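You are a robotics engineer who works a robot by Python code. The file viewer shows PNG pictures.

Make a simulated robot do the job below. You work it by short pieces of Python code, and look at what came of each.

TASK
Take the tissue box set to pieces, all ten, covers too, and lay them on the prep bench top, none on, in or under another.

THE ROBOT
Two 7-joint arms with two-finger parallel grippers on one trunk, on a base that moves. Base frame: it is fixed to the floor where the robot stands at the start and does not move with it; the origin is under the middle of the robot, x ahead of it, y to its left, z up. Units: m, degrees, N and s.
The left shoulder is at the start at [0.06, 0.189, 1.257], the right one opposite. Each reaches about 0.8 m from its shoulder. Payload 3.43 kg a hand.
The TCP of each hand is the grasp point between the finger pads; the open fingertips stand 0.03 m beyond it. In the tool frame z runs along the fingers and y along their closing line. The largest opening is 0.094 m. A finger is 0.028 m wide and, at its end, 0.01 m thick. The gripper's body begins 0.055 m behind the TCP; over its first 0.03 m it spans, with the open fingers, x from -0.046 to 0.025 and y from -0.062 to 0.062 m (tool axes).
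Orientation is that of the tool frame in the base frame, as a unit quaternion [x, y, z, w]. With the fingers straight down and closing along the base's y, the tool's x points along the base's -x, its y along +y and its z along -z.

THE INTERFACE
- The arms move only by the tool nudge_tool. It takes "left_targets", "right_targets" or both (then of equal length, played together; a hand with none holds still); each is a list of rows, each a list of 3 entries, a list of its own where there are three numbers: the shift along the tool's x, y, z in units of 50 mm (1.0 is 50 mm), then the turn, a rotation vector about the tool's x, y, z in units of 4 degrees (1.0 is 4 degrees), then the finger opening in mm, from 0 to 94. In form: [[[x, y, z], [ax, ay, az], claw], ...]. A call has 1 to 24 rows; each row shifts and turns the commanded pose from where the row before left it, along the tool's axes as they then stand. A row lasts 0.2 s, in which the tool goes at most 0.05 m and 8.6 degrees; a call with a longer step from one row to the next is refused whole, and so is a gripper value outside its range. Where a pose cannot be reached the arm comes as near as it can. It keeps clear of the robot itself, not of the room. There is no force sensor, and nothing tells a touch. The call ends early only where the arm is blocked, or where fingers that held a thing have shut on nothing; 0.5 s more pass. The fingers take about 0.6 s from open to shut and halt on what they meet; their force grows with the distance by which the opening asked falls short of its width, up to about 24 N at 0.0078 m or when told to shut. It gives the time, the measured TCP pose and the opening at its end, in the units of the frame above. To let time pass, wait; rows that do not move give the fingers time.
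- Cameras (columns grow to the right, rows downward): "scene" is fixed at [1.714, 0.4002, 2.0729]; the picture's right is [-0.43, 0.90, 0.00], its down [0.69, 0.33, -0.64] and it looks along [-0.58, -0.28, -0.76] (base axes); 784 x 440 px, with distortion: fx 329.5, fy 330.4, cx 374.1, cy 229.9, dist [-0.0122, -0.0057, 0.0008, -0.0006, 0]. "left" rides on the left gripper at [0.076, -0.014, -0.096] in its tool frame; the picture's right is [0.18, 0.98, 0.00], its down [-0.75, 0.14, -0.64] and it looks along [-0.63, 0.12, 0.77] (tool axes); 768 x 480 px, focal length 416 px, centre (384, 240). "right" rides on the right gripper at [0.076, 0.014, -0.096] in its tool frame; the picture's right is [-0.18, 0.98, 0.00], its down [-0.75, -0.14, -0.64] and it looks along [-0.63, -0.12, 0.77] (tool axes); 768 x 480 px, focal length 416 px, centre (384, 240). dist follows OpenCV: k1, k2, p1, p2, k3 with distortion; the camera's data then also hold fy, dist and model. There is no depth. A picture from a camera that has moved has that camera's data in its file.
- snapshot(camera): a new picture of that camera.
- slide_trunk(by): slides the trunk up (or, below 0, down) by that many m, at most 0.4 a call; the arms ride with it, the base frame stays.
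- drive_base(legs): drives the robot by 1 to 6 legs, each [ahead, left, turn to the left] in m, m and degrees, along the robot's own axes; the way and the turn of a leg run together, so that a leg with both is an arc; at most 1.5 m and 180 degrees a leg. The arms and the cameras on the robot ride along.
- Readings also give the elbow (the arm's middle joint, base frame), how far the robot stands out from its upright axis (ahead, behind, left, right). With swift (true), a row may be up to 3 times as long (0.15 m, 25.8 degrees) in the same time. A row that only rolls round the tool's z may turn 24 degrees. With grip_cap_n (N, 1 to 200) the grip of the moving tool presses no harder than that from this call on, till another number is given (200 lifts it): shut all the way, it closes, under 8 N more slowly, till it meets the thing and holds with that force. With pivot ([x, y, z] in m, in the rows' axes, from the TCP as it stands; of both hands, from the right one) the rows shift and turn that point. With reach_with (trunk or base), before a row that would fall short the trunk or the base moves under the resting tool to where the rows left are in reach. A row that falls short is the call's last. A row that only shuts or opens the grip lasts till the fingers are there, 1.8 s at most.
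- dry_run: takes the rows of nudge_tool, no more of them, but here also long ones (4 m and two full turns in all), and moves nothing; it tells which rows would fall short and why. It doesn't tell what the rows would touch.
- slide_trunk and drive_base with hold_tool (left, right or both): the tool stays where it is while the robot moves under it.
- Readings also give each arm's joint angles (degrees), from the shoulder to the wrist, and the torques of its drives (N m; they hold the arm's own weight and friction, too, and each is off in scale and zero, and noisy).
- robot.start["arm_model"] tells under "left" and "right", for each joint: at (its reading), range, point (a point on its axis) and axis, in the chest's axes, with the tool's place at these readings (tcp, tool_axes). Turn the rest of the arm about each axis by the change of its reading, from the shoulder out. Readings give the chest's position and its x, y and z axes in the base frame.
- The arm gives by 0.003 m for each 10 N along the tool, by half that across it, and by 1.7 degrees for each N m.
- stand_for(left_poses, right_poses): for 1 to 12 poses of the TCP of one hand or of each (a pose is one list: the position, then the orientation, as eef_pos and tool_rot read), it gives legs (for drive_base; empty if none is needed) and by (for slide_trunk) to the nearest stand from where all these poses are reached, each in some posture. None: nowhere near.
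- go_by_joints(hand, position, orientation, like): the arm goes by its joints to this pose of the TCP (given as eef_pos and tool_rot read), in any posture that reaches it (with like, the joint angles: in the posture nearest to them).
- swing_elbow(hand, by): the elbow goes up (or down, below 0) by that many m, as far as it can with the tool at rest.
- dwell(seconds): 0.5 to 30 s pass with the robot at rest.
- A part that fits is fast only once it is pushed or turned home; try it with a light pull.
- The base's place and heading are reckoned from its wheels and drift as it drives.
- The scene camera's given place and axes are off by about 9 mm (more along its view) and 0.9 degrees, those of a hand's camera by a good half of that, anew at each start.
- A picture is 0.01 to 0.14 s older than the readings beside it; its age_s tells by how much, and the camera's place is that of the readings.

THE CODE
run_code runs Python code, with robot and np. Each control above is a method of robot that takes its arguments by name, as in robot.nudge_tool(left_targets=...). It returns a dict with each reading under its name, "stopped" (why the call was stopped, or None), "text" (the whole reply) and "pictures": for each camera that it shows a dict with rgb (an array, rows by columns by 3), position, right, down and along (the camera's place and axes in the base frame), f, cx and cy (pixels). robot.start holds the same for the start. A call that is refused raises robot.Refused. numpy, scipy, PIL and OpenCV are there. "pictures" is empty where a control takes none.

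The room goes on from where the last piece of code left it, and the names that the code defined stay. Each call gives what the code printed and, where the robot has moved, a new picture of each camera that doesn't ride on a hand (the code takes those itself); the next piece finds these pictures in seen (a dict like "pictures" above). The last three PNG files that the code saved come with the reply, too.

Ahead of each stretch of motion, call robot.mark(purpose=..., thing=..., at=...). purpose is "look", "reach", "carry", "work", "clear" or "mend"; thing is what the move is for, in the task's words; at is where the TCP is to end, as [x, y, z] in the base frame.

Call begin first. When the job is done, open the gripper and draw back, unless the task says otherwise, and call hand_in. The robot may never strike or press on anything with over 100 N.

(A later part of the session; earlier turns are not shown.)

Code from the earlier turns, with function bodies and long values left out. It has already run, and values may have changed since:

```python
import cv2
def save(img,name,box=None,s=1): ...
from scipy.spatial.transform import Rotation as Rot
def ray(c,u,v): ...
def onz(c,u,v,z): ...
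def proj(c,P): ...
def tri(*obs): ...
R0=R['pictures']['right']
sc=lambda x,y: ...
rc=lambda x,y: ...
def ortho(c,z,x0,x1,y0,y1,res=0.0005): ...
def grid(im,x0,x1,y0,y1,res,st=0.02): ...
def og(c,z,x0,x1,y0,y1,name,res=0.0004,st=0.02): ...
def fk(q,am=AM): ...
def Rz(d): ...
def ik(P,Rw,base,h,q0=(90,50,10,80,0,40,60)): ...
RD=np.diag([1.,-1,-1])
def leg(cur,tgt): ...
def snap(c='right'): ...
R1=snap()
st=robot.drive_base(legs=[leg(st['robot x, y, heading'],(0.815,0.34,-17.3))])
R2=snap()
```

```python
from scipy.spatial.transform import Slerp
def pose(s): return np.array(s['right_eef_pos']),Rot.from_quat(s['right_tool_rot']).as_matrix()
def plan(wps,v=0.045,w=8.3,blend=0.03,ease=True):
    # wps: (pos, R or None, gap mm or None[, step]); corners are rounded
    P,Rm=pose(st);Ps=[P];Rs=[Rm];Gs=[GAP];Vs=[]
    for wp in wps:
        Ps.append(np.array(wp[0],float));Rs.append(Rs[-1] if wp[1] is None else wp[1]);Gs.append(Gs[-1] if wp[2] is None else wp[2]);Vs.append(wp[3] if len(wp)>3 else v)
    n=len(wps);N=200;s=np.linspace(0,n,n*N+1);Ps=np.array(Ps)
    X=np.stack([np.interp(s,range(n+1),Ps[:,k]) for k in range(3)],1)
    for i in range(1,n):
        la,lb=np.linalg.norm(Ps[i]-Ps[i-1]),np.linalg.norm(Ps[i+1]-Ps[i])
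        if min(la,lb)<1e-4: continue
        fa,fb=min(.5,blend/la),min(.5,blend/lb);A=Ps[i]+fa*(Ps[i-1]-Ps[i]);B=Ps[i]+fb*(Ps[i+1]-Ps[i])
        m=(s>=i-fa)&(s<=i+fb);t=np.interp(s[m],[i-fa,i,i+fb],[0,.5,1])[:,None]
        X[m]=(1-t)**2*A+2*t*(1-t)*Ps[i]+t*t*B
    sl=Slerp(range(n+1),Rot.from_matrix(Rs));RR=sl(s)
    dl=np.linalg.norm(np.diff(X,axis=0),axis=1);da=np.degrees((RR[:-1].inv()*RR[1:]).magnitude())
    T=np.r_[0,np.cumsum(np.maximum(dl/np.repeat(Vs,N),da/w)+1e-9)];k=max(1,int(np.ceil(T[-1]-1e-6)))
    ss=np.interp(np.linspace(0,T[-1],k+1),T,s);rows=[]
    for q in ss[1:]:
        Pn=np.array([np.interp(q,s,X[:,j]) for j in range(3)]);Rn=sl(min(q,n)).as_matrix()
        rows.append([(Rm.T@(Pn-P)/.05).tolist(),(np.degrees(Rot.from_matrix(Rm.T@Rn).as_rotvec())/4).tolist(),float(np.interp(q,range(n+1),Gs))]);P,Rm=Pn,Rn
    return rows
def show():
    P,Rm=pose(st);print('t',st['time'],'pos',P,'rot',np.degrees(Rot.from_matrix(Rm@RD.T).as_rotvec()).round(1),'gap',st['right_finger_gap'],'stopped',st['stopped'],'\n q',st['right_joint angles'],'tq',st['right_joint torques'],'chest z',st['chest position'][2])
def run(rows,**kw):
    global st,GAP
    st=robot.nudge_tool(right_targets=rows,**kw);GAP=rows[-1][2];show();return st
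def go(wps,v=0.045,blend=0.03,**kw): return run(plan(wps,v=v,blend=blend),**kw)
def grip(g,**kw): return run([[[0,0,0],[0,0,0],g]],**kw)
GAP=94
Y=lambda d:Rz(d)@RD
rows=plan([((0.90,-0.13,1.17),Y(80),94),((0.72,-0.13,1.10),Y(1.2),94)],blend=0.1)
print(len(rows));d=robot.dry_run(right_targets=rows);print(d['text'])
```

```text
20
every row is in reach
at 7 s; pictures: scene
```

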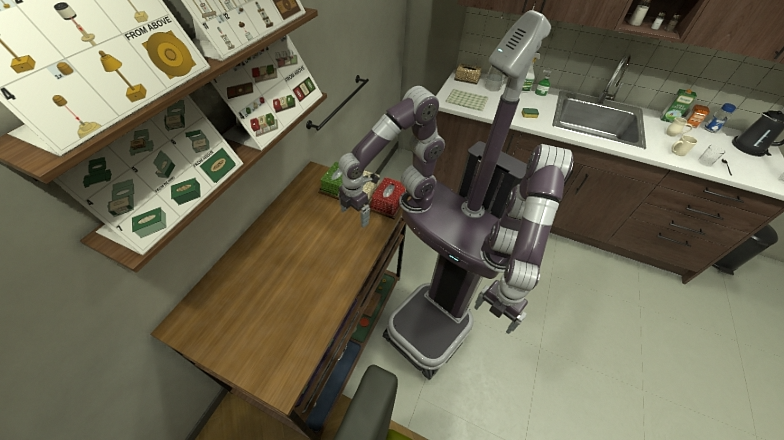

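```python
robot.mark(purpose='reach',thing='red cover',at=[0.61,-0.10,0.97])
run(rows)
R3=snap();save(R3['rgb'],'r.png',s=1.5)
og(R3,0.955,0.48,0.76,-0.44,0.05,'b.png')
```

```text
t 11.4 pos [ 0.7187 -0.1311  1.1028] rot [0.1 0.1 1.3] gap 0.0941 stopped None 
 q [94.2, 12.0, 16.2, 126.1, -0.1, 25.9, 66.7] tq [1.47, -9.55, -7.05, -3.69, 0.07, 0.14, -0.01] chest z 1.257
at 11 s; pictures: scene, r.png, b.png
```

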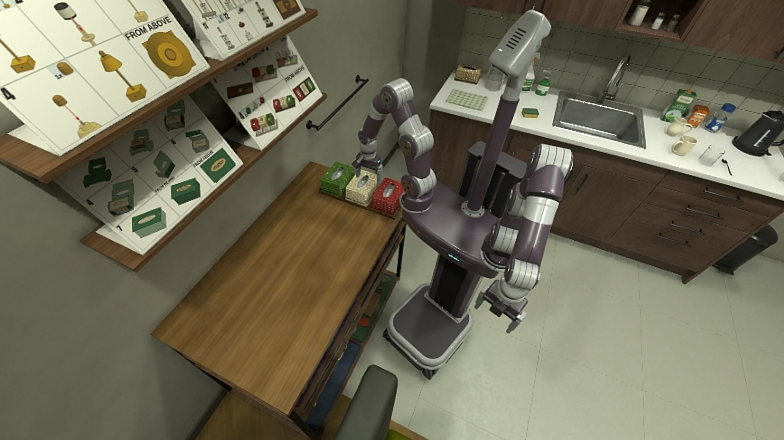

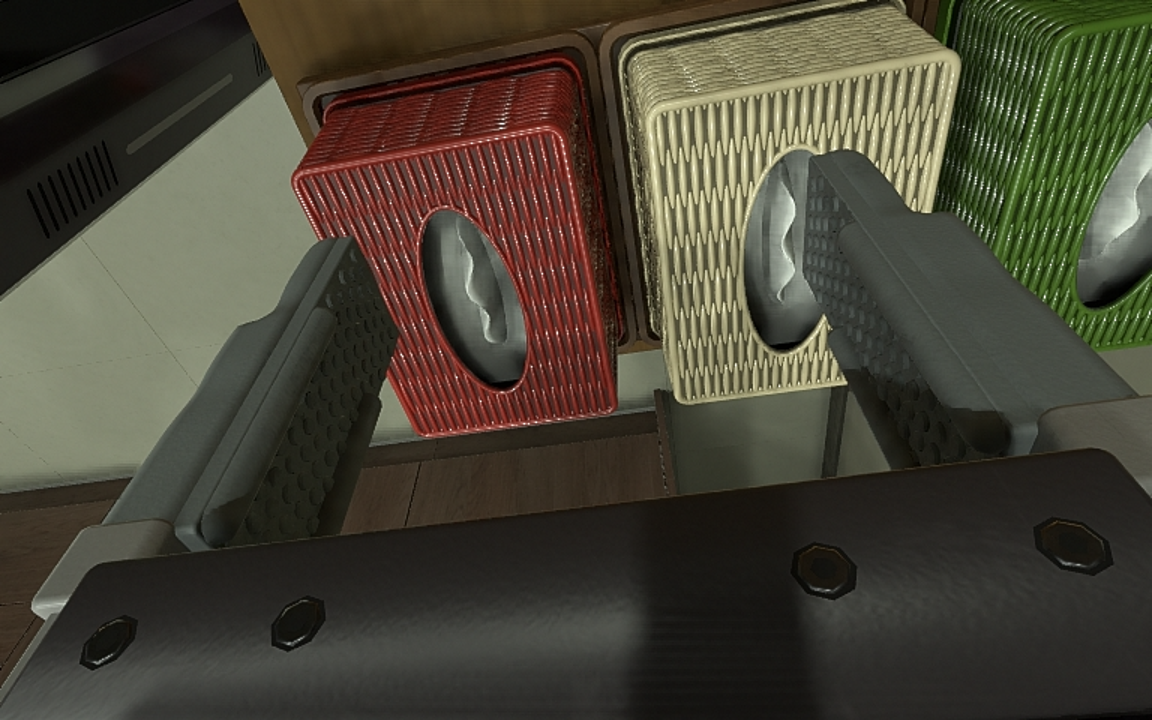

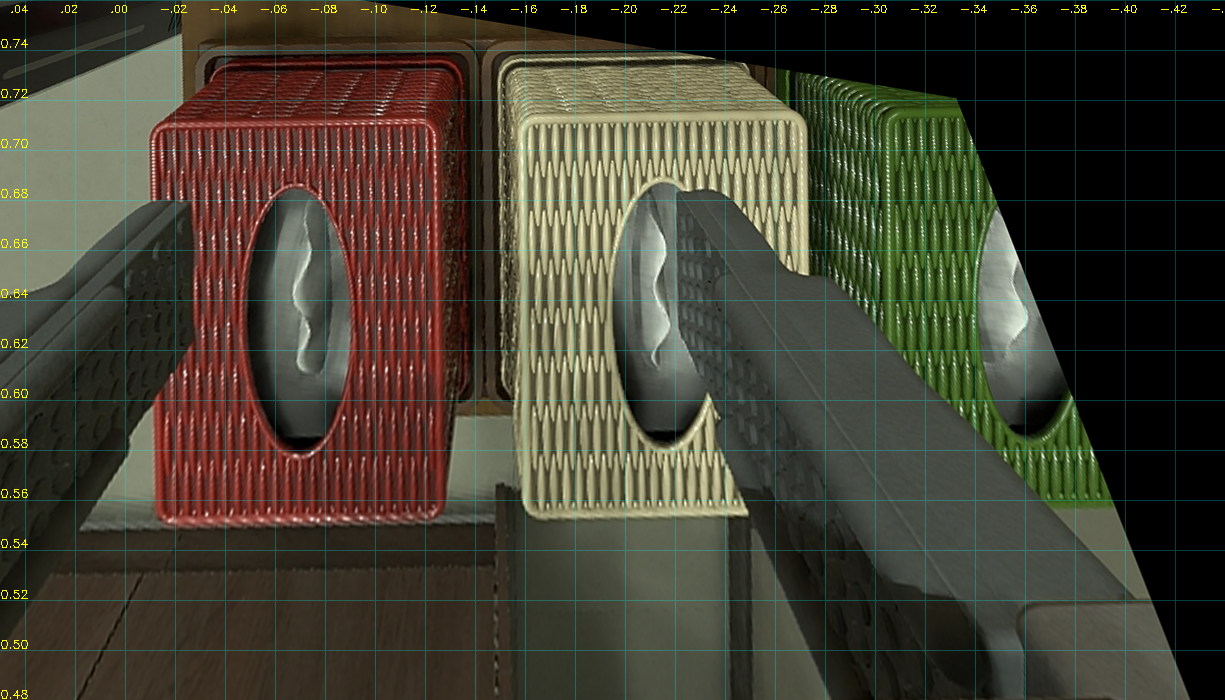

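```python
robot.mark(purpose='reach',thing='red cover',at=[0.633,-0.031,0.975])
rows=plan([((0.635,-0.032,1.025),Y(1.2),52)],v=0.035)
d=robot.dry_run(right_targets=rows);print(d['text'])
if 'every row' in d['text']:
    run(rows)
    R4=snap();save(R4['rgb'],'r.png',s=2)
    og(R4,0.955,0.48,0.76,-0.44,0.05,'b.png')
```

```text
every row is in reach
t 12.9 pos [ 0.6338 -0.0321  1.0247] rot [-0.3 -0.2  1.1] gap 0.0517 stopped None 
 q [121.3, 18.5, 27.0, 127.9, 3.5, 6.4, 36.1] tq [0.75, -9.94, -6.55, -1.82, 0.1, -0.03, 0.01] chest z 1.257
at 13 s; pictures: scene, r.png, b.png
```

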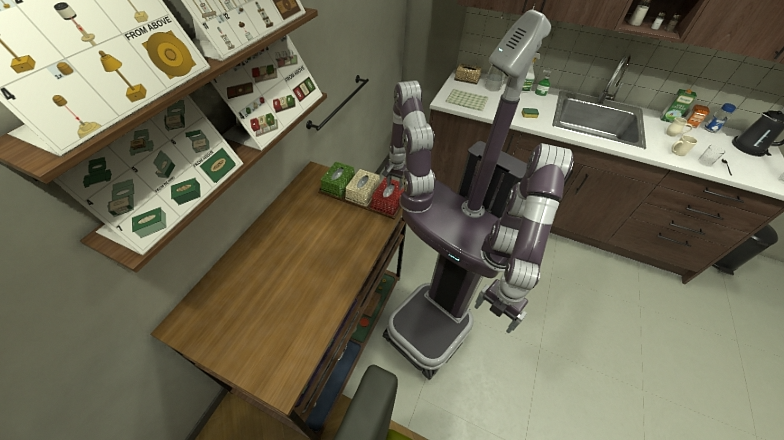

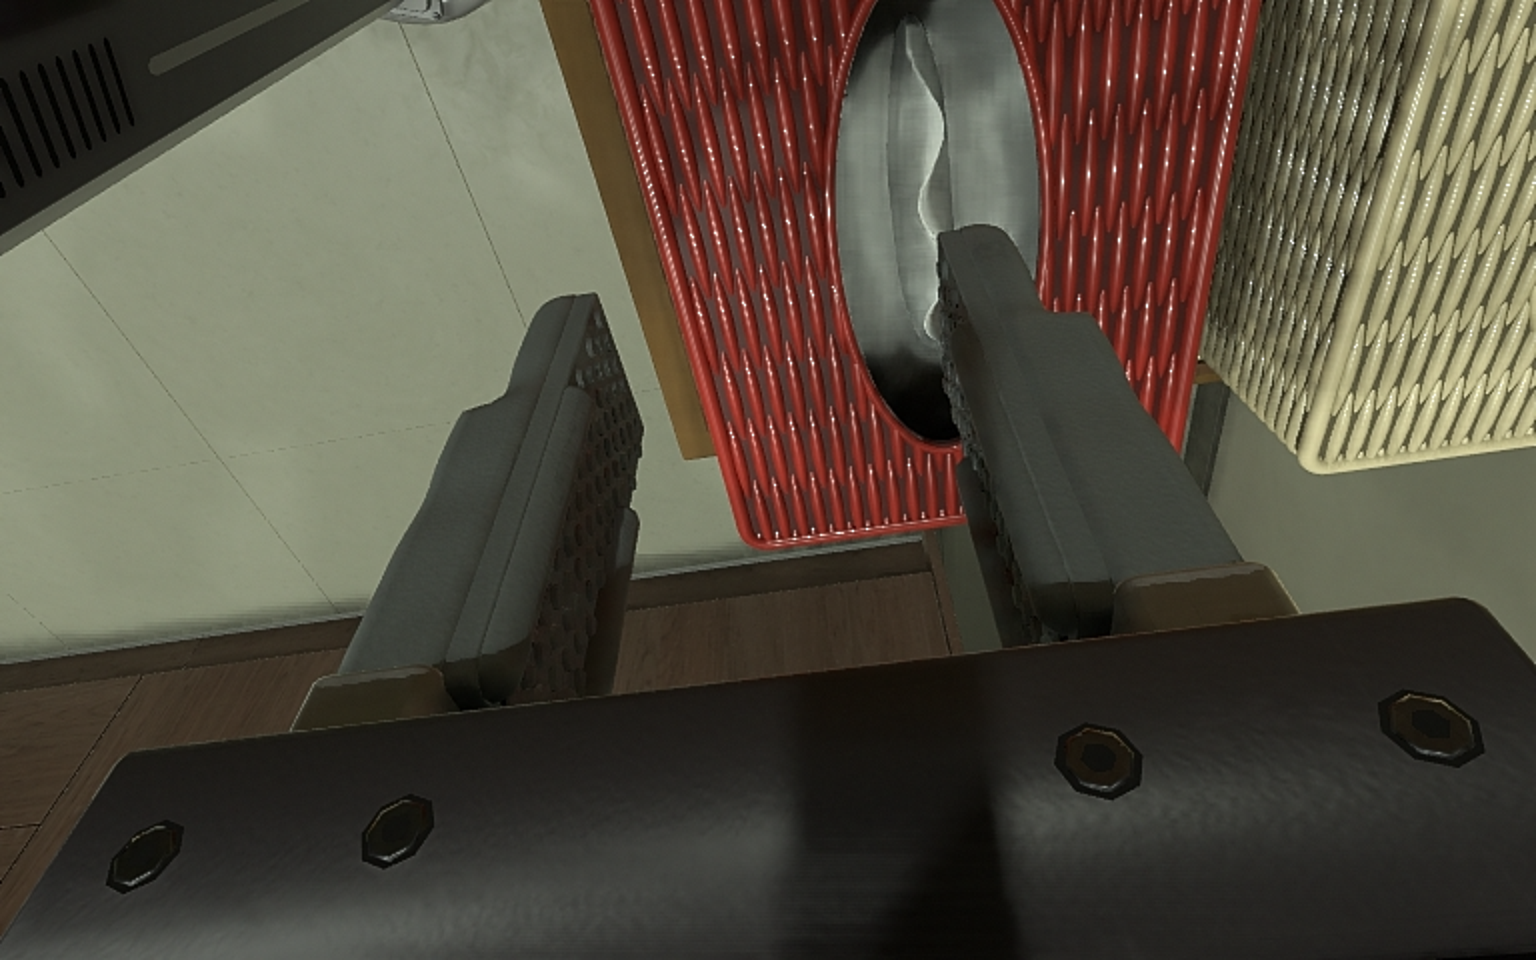

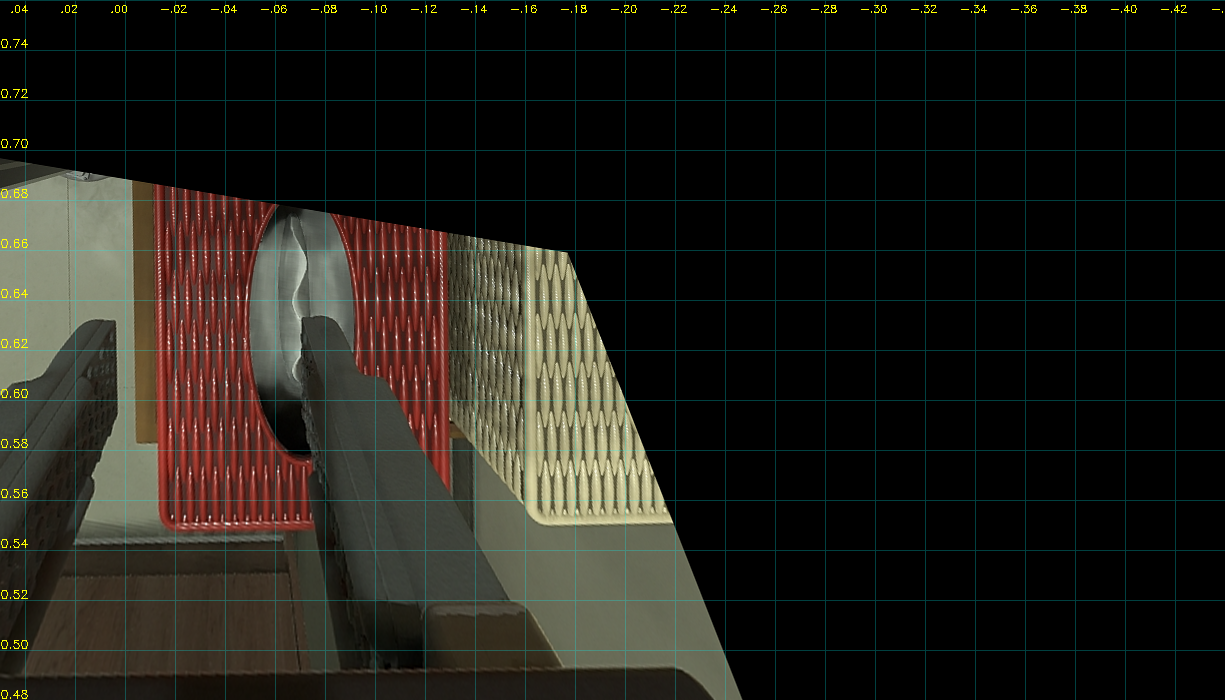

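```python
P,Rm=pose(st)
CT={'position':Rm.T@(R4['position']-P),'right':Rm.T@R4['right'],'down':Rm.T@R4['down'],'along':Rm.T@R4['along'],'f':R4['f'],'cx':384,'cy':240}
print(CT)
for n,(u,v) in {'L52':(298,146.5),'R52':(469,115.5),'L94':(235,158),'R94':(538.5,103.5),'L52back':(321.5,213),'L94back':(265,220)}.items(): print(n,onz(CT,u,v,0.03).round(4))
a=lambda x,y:(R3,x/1.5-.5,y/1.5-.5);b=lambda x,y:(R4,x/2-.5,y/2-.5)
print('red corner',tri(a(420,436),b(748,545)))
print('cream corner',tri(a(677,402),b(1303,470)))
print('tuft end',tri(a(497,343),b(937,340)))
ims=[]
for z in (0.952,0.958,0.964):
    A=ortho(R3,z,0.54,0.68,-0.24,0.0);B=ortho(R4,z,0.54,0.68,-0.24,0.0)
for box in [(0.555,0.67,-0.045,-0.015),(0.56,0.60,-0.19,-0.165),(0.62,0.66,-0.125,-0.097)]:
  for z in (0.95,0.955,0.96,0.965):
    A=cv2.cvtColor(ortho(R3,z,box[0]-.005,box[1]+.005,box[2]-.003,box[3]+.003,0.00025),cv2.COLOR_RGB2GRAY);B=cv2.cvtColor(ortho(R4,z,*box,0.00025),cv2.COLOR_RGB2GRAY)
    m=cv2.matchTemplate(A,B,cv2.TM_CCOEFF_NORMED);i=np.unravel_index(m.argmax(),m.shape);print(z,(i[0]-20)*.25,(i[1]-12)*.25,round(m.max(),2))
save(R3['rgb'],'a.png',(180,0,460,300),4)
```

```text
{'position': array([ 0.07638692,  0.01610888, -0.0968043 ]), 'right': array([-0.18258058,  0.98327394, -0.00218104]), 'down': array([-0.75142289, -0.14092494, -0.64462812]), 'along': array([-0.63411574, -0.11606982,  0.76452076]), 'f': 415.6, 'cx': 384, 'cy': 240}
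L52 [ 0.0168 -0.024   0.03  ]
R52 [0.0173 0.033  0.03  ]
L94 [ 0.0167 -0.0465  0.03  ]
R94 [0.0172 0.0546 0.03  ]
L52back [-0.0113 -0.0239  0.03  ]
L94back [-0.0105 -0.0461  0.03  ]
red corner (array([ 0.5556, -0.0159,  0.9593]), [0.0007, 0.0007])
cream corner (array([ 0.5568, -0.1597,  0.9578]), [0.0012, 0.0012])
tuft end (array([ 0.6022, -0.0706,  0.9448]), [0.0009, 0.0009])
0.95 -2.25 1.5 0.57
0.955 -3.5 -1.75 0.52
0.96 -2.5 0.25 0.5
0.965 -2.75 2.25 0.45
0.95 -2.25 -0.25 0.72
0.955 -2.5 3.0 0.79
0.96 -3.25 1.25 0.77
0.965 -3.25 0.0 0.76
0.95 -3.5 0.5 0.65
0.955 -3.75 -2.0 0.71
0.96 -4.75 0.75 0.69
0.965 -5.0 -1.5 0.58
at 13 s; pictures: a.png
```

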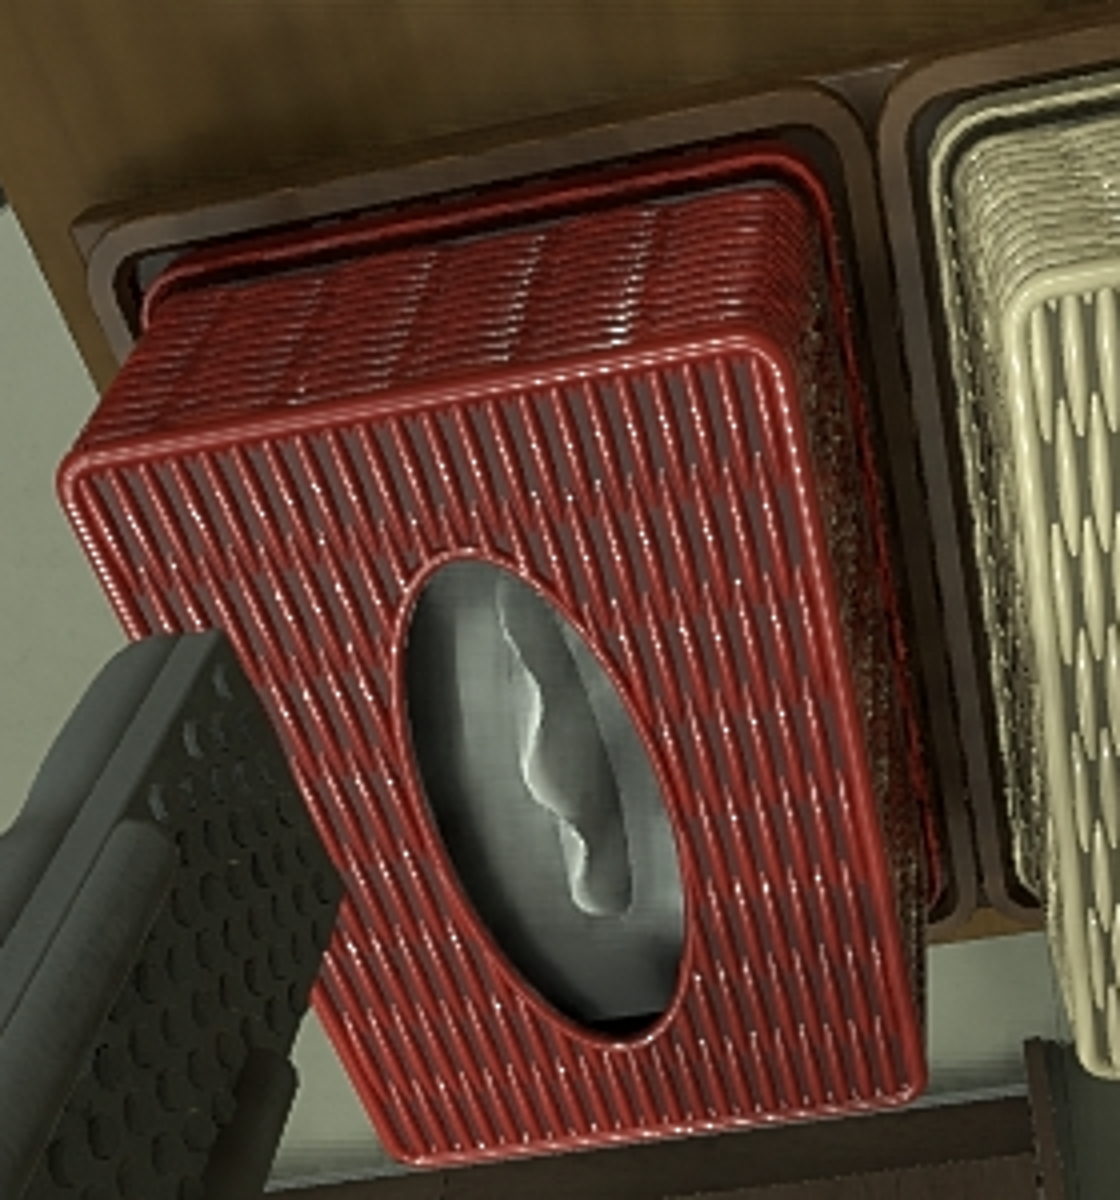

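```python
CN=np.array([0.076,0.014,-0.096]);CO=np.array([-0.0035,-0.0025,0.002])
CA=np.stack([CT['right'],CT['down'],CT['along']],1)
def toolR(c): return Rot.from_matrix(np.stack([c['right'],c['down'],c['along']],1)@CA.T).as_matrix()
def fix(c):
    c=dict(c);Rm=toolR(c);c['tcp']=c['position']-Rm@CN;c['position']=c['position']+Rm@CO;return c
def snap(): return fix(robot.snapshot(camera='right')['pictures']['right'])
R3=fix(R3);R4=fix(R4);print(R3['tcp'],R4['tcp'])
def pose(s):
    return (np.array(s['right_eef_pos'])+snap()['tcp'])/2,Rot.from_quat(s['right_tool_rot']).as_matrix()
go([((0.630,-0.0275,1.0),Y(1.0),49,0.025),((0.630,-0.0275,0.973),None,49,0.015)],blend=0.008)
R5=snap();save(R5['rgb'],'r.png',s=1.5);print(R5['tcp'])
```

```text
[ 0.71924848 -0.13216639  1.10301222] [ 0.63422572 -0.03419589  1.02551854]
t 14.0 pos [ 0.63231157 -0.02649988  0.97221774] rot [0.  0.1 1.1] gap 0.0491 stopped None 
 q [122.3, 21.0, 42.0, 116.1, -4.5, 0.8, 43.0] tq [1.17, -11.39, -6.57, -1.53, -0.05, -0.04, 0.07] chest z 1.2567
[ 0.63252315 -0.02749976  0.97233548]
at 14 s; pictures: scene, r.png
```

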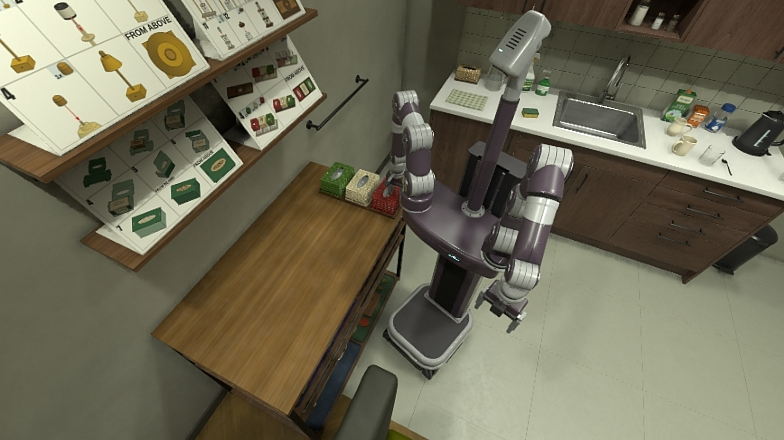

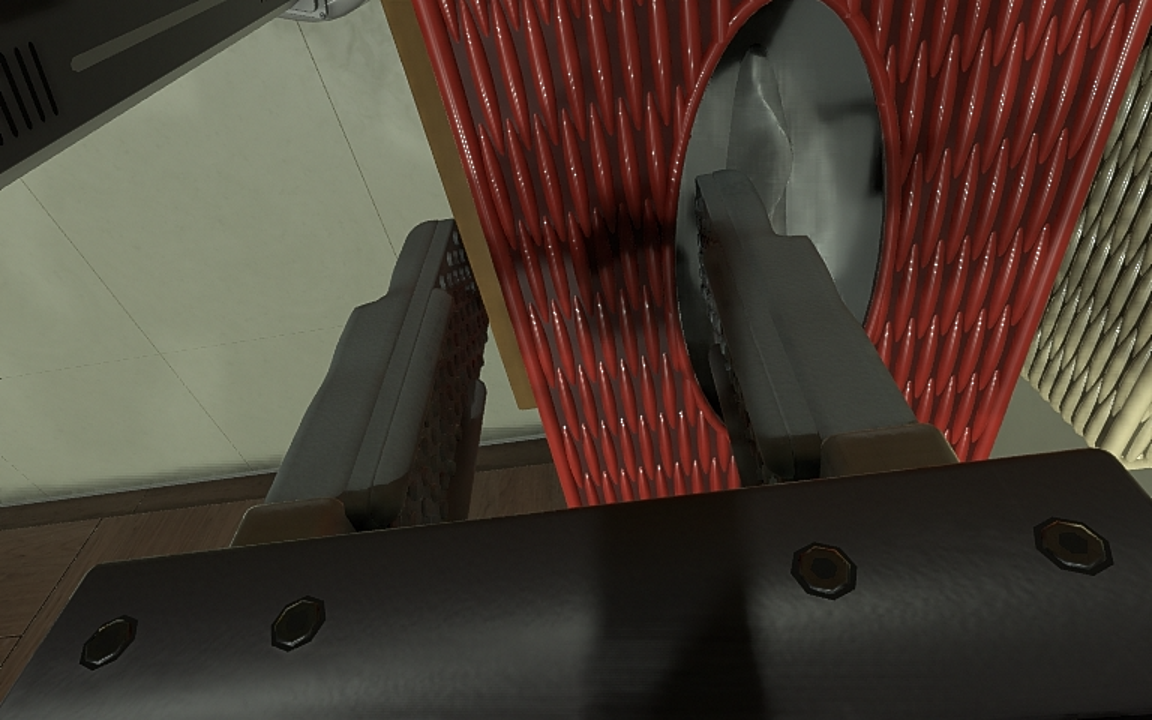

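```python
run([[[-0.02,0.04,0.02],[0,0,0],40],[[0,0,0],[0,0,0],0]],grip_cap_n=20)
R6=snap();save(R6['rgb'],'r.png',s=1.5);print(R6['tcp'])
```

```text
t 14.6 pos [ 0.6292482  -0.02840047  0.9705484 ] rot [0.1 0.1 1.1] gap 0.0377 stopped None 
 q [122.4, 18.8, 45.6, 113.1, -3.5, 2.5, 42.1] tq [1.94, -10.68, -6.68, -2.33, -0.04, -0.14, 0.05] chest z 1.2567
[ 0.6295964  -0.02920093  0.97089679]
at 15 s; pictures: scene, r.png
```

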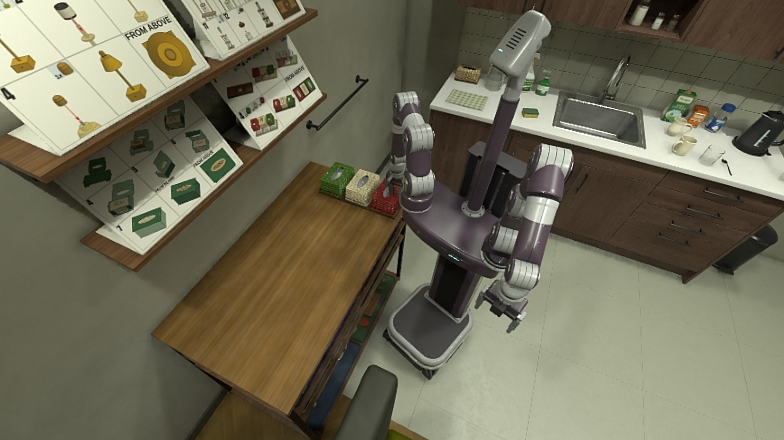

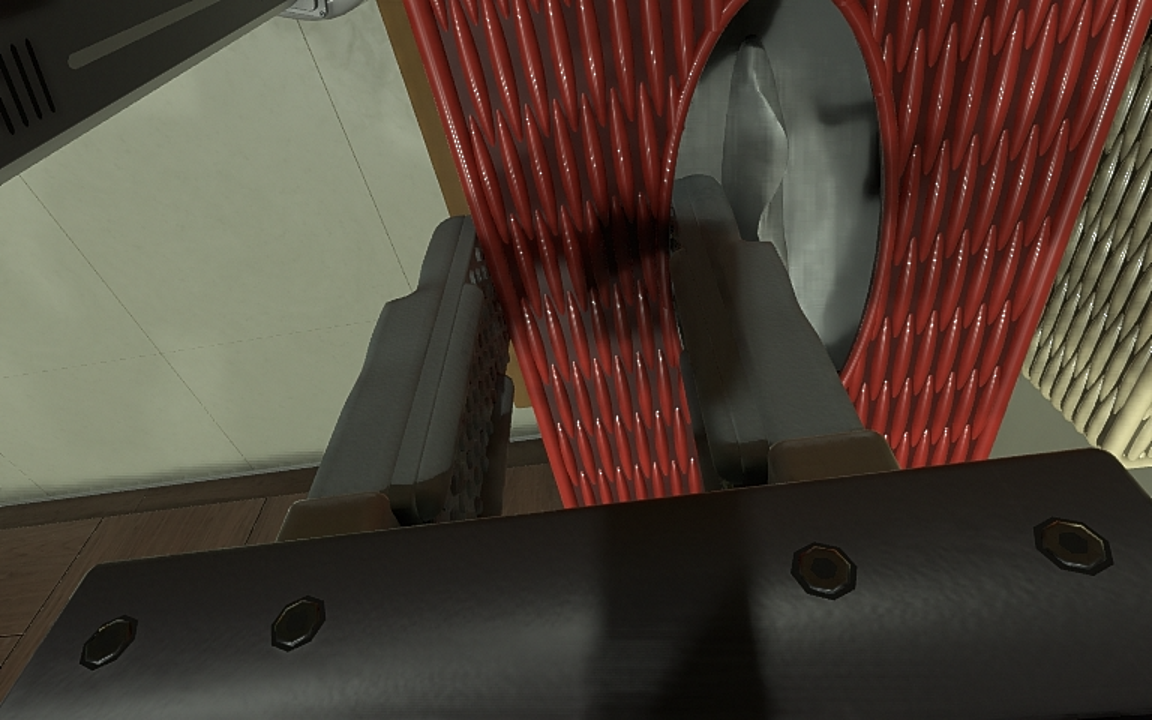

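```python
robot.mark(purpose='carry',thing='red cover',at=[1.26,-0.04,0.96])
go([((0.6295,-0.029,1.0),None,0,0.01)])
R7=snap();save(R7['rgb'],'r.png',s=1.5);print(R7['tcp'])
def sc_crop(box=(270,140,440,260),s=6,name='s.png'):
    c=robot.snapshot(camera='scene')['pictures']['scene'];save(c['rgb'],name,box,s);return c
S1=sc_crop()
```

```text
t 16.2 pos [ 0.62939528 -0.02813738  1.00046623] rot [0.1 0.1 1.1] gap 0.0375 stopped None 
 q [122.4, 14.0, 42.3, 117.0, -1.6, 6.8, 40.1] tq [1.27, -11.35, -7.64, -2.27, -0.04, 0.11, 0.08] chest z 1.2569
[ 0.62939057 -0.02827475  1.00103246]
at 16 s; pictures: scene, r.png, s.png
```

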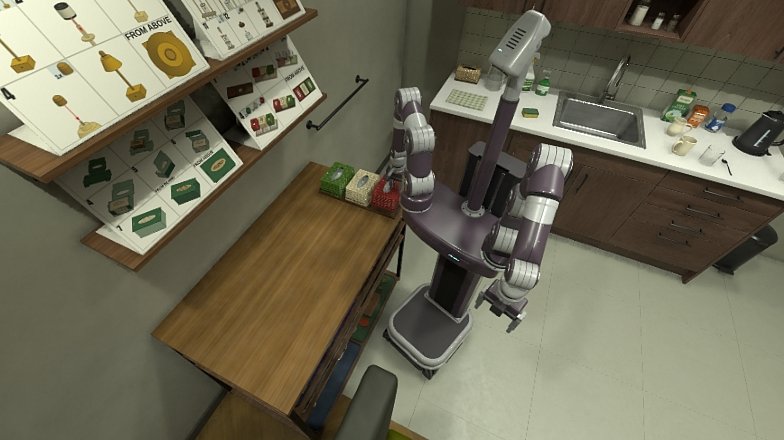

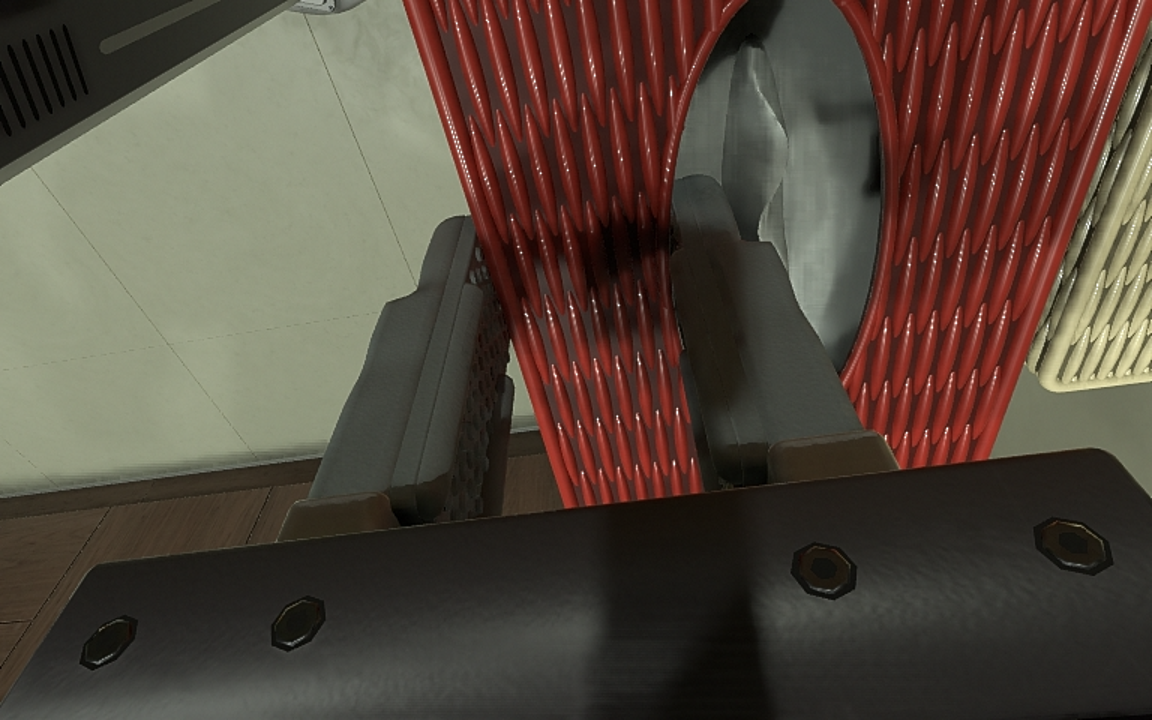

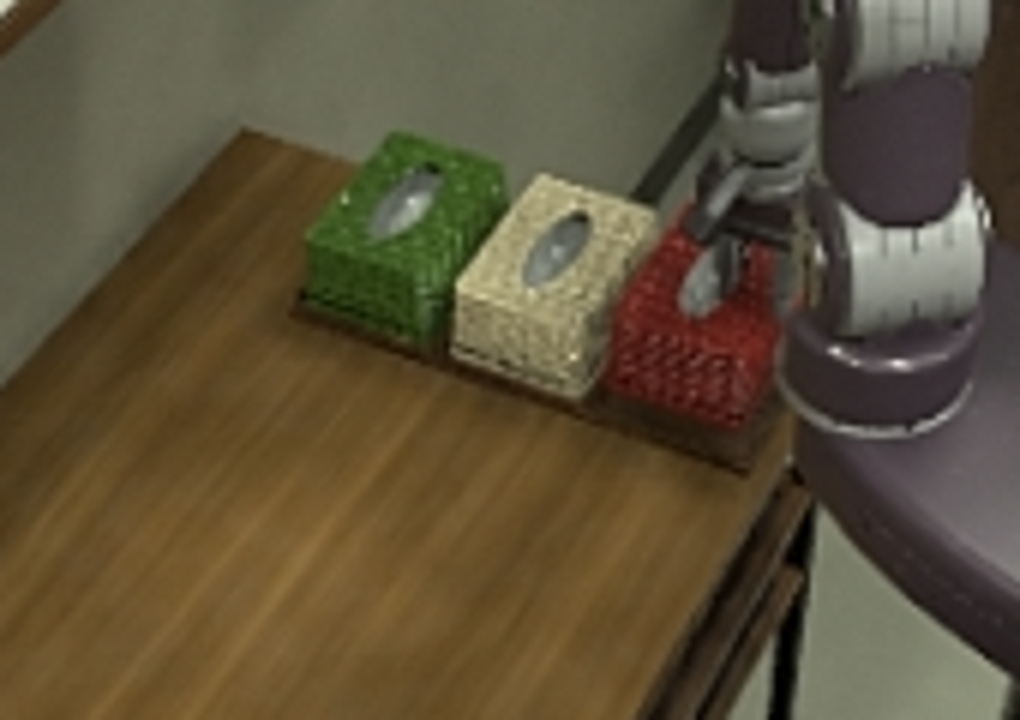

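```python
gam=lambda im,g=0.6:(255*(im/255.)**g).astype('u1')
save(gam(R3['rgb']),'a.png',(330,0,500,110),8)
save(gam(R0['rgb']),'b.png',(385,165,545,245),8)
acc=np.mean([robot.snapshot(camera='scene')['pictures']['scene']['rgb'].astype(float) for i in range(12)],0)
src=np.float32([[209.5,81],[287,34.5],[323,95],[261.5,150]]);dst=np.float32([[50,50],[1250,50],[1250,850],[50,850]])
save(cv2.warpPerspective(gam(acc,0.7),cv2.getPerspectiveTransform(src,dst),(1300,900),flags=cv2.INTER_LANCZOS4),'c.png')
```

```text
at 16 s; pictures: a.png, b.png, c.png
```

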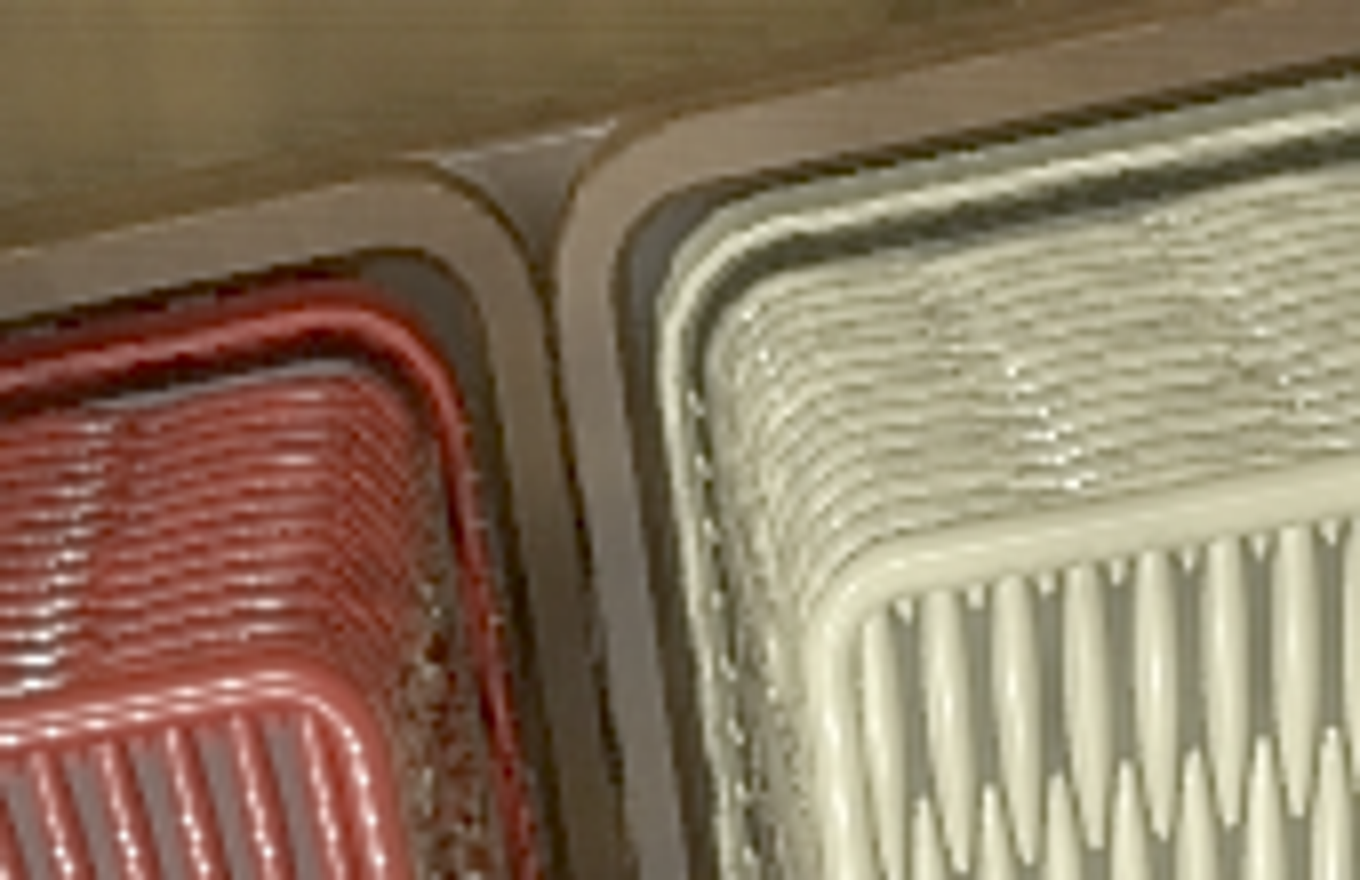

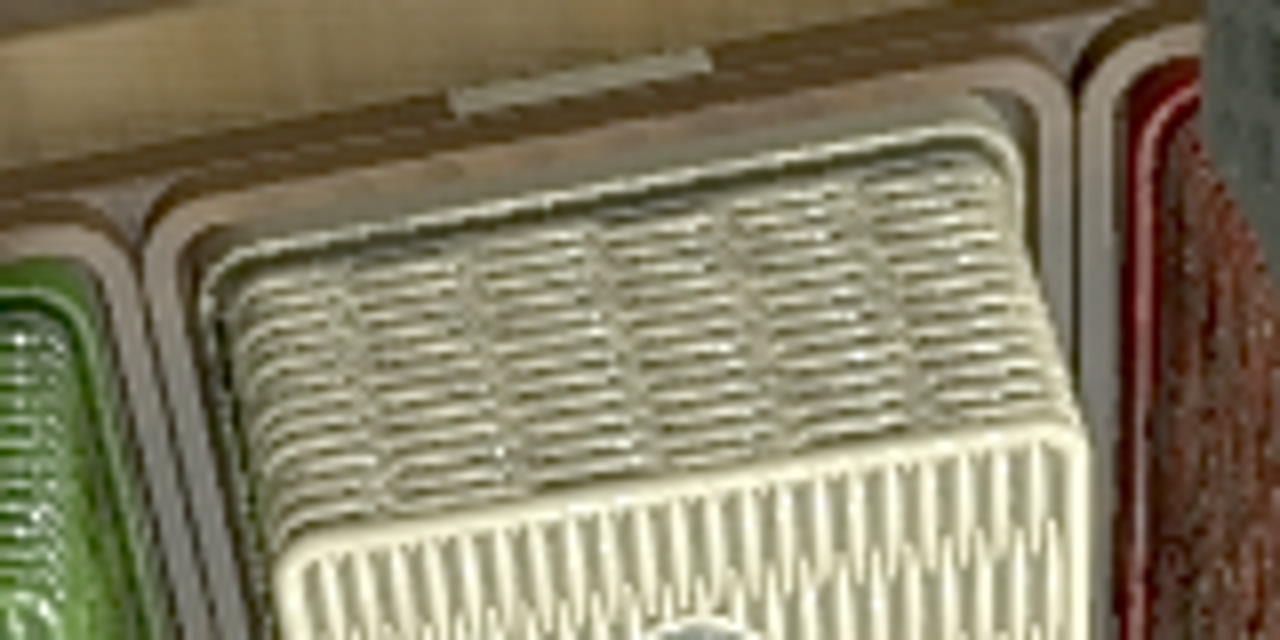

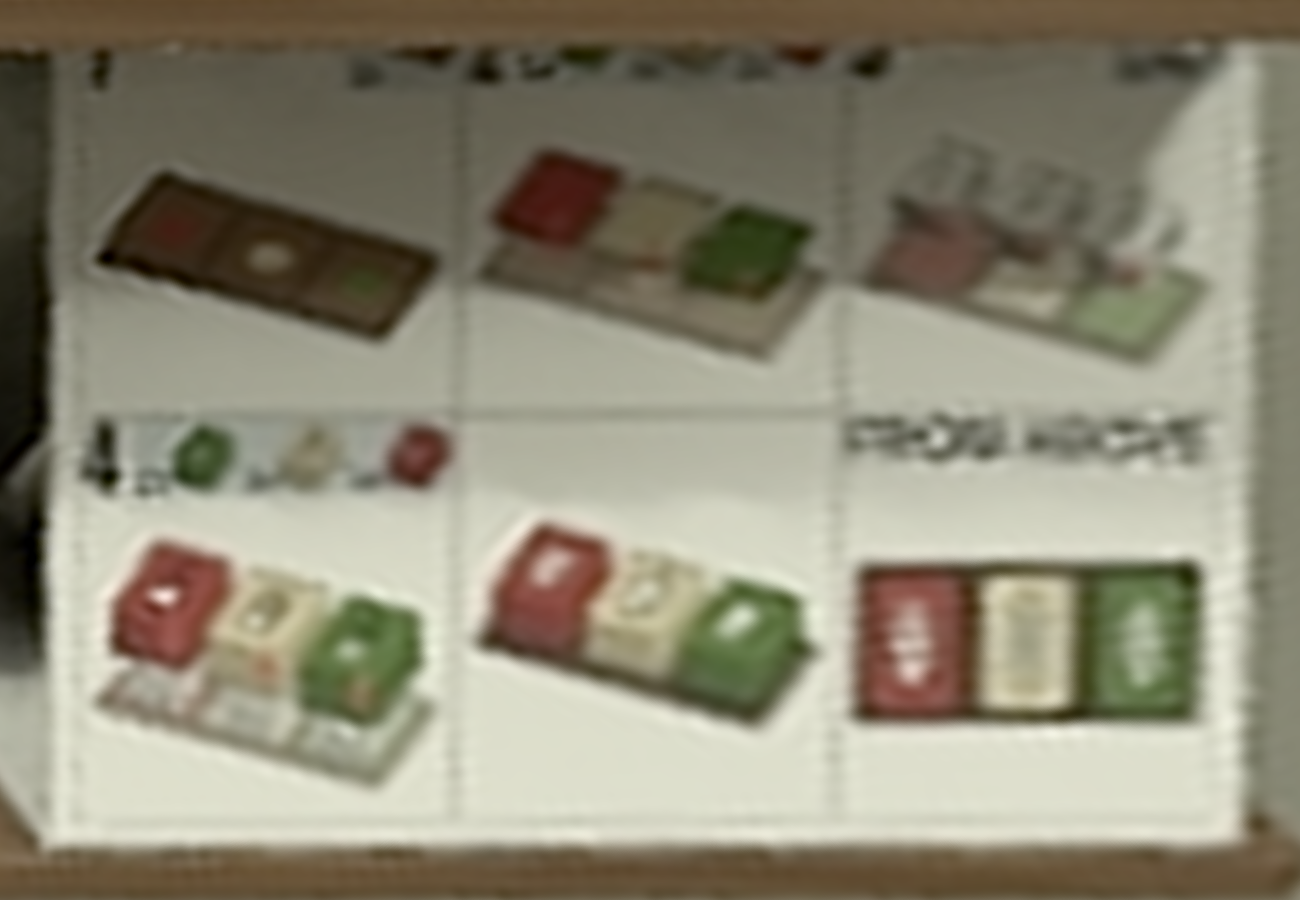

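```python
def G(c,g=0.7): c=dict(c);c['rgb']=gam(c['rgb'],g);return c
og(G(R3),0.89,0.50,0.75,-0.31,0.04,'a.png',res=0.00025,st=0.01)
og(G(R1),0.89,0.48,0.74,-0.31,0.04,'b.png',res=0.00025,st=0.01)
og(G(R0),0.89,0.48,0.74,-0.46,-0.11,'c.png',res=0.00025,st=0.01)
print(R0['position'],R1['position'],R3['position'],R4['position'])
print('bench corner',tri((R4,683/2-.5,459/2-.5),(R5,520/1.5-.5,409/1.5-.5)))
```

```text
[ 0.2396 -0.2509  1.3251] [0.2871 0.0349 1.3247] [ 0.79165734 -0.14266089  1.19719992] [ 0.70655888 -0.0436825   1.11987117]
bench corner (array([0.5068, 0.0224, 0.8568]), [0.0001, 0.0001])
at 16 s; pictures: a.png, b.png, c.png
```

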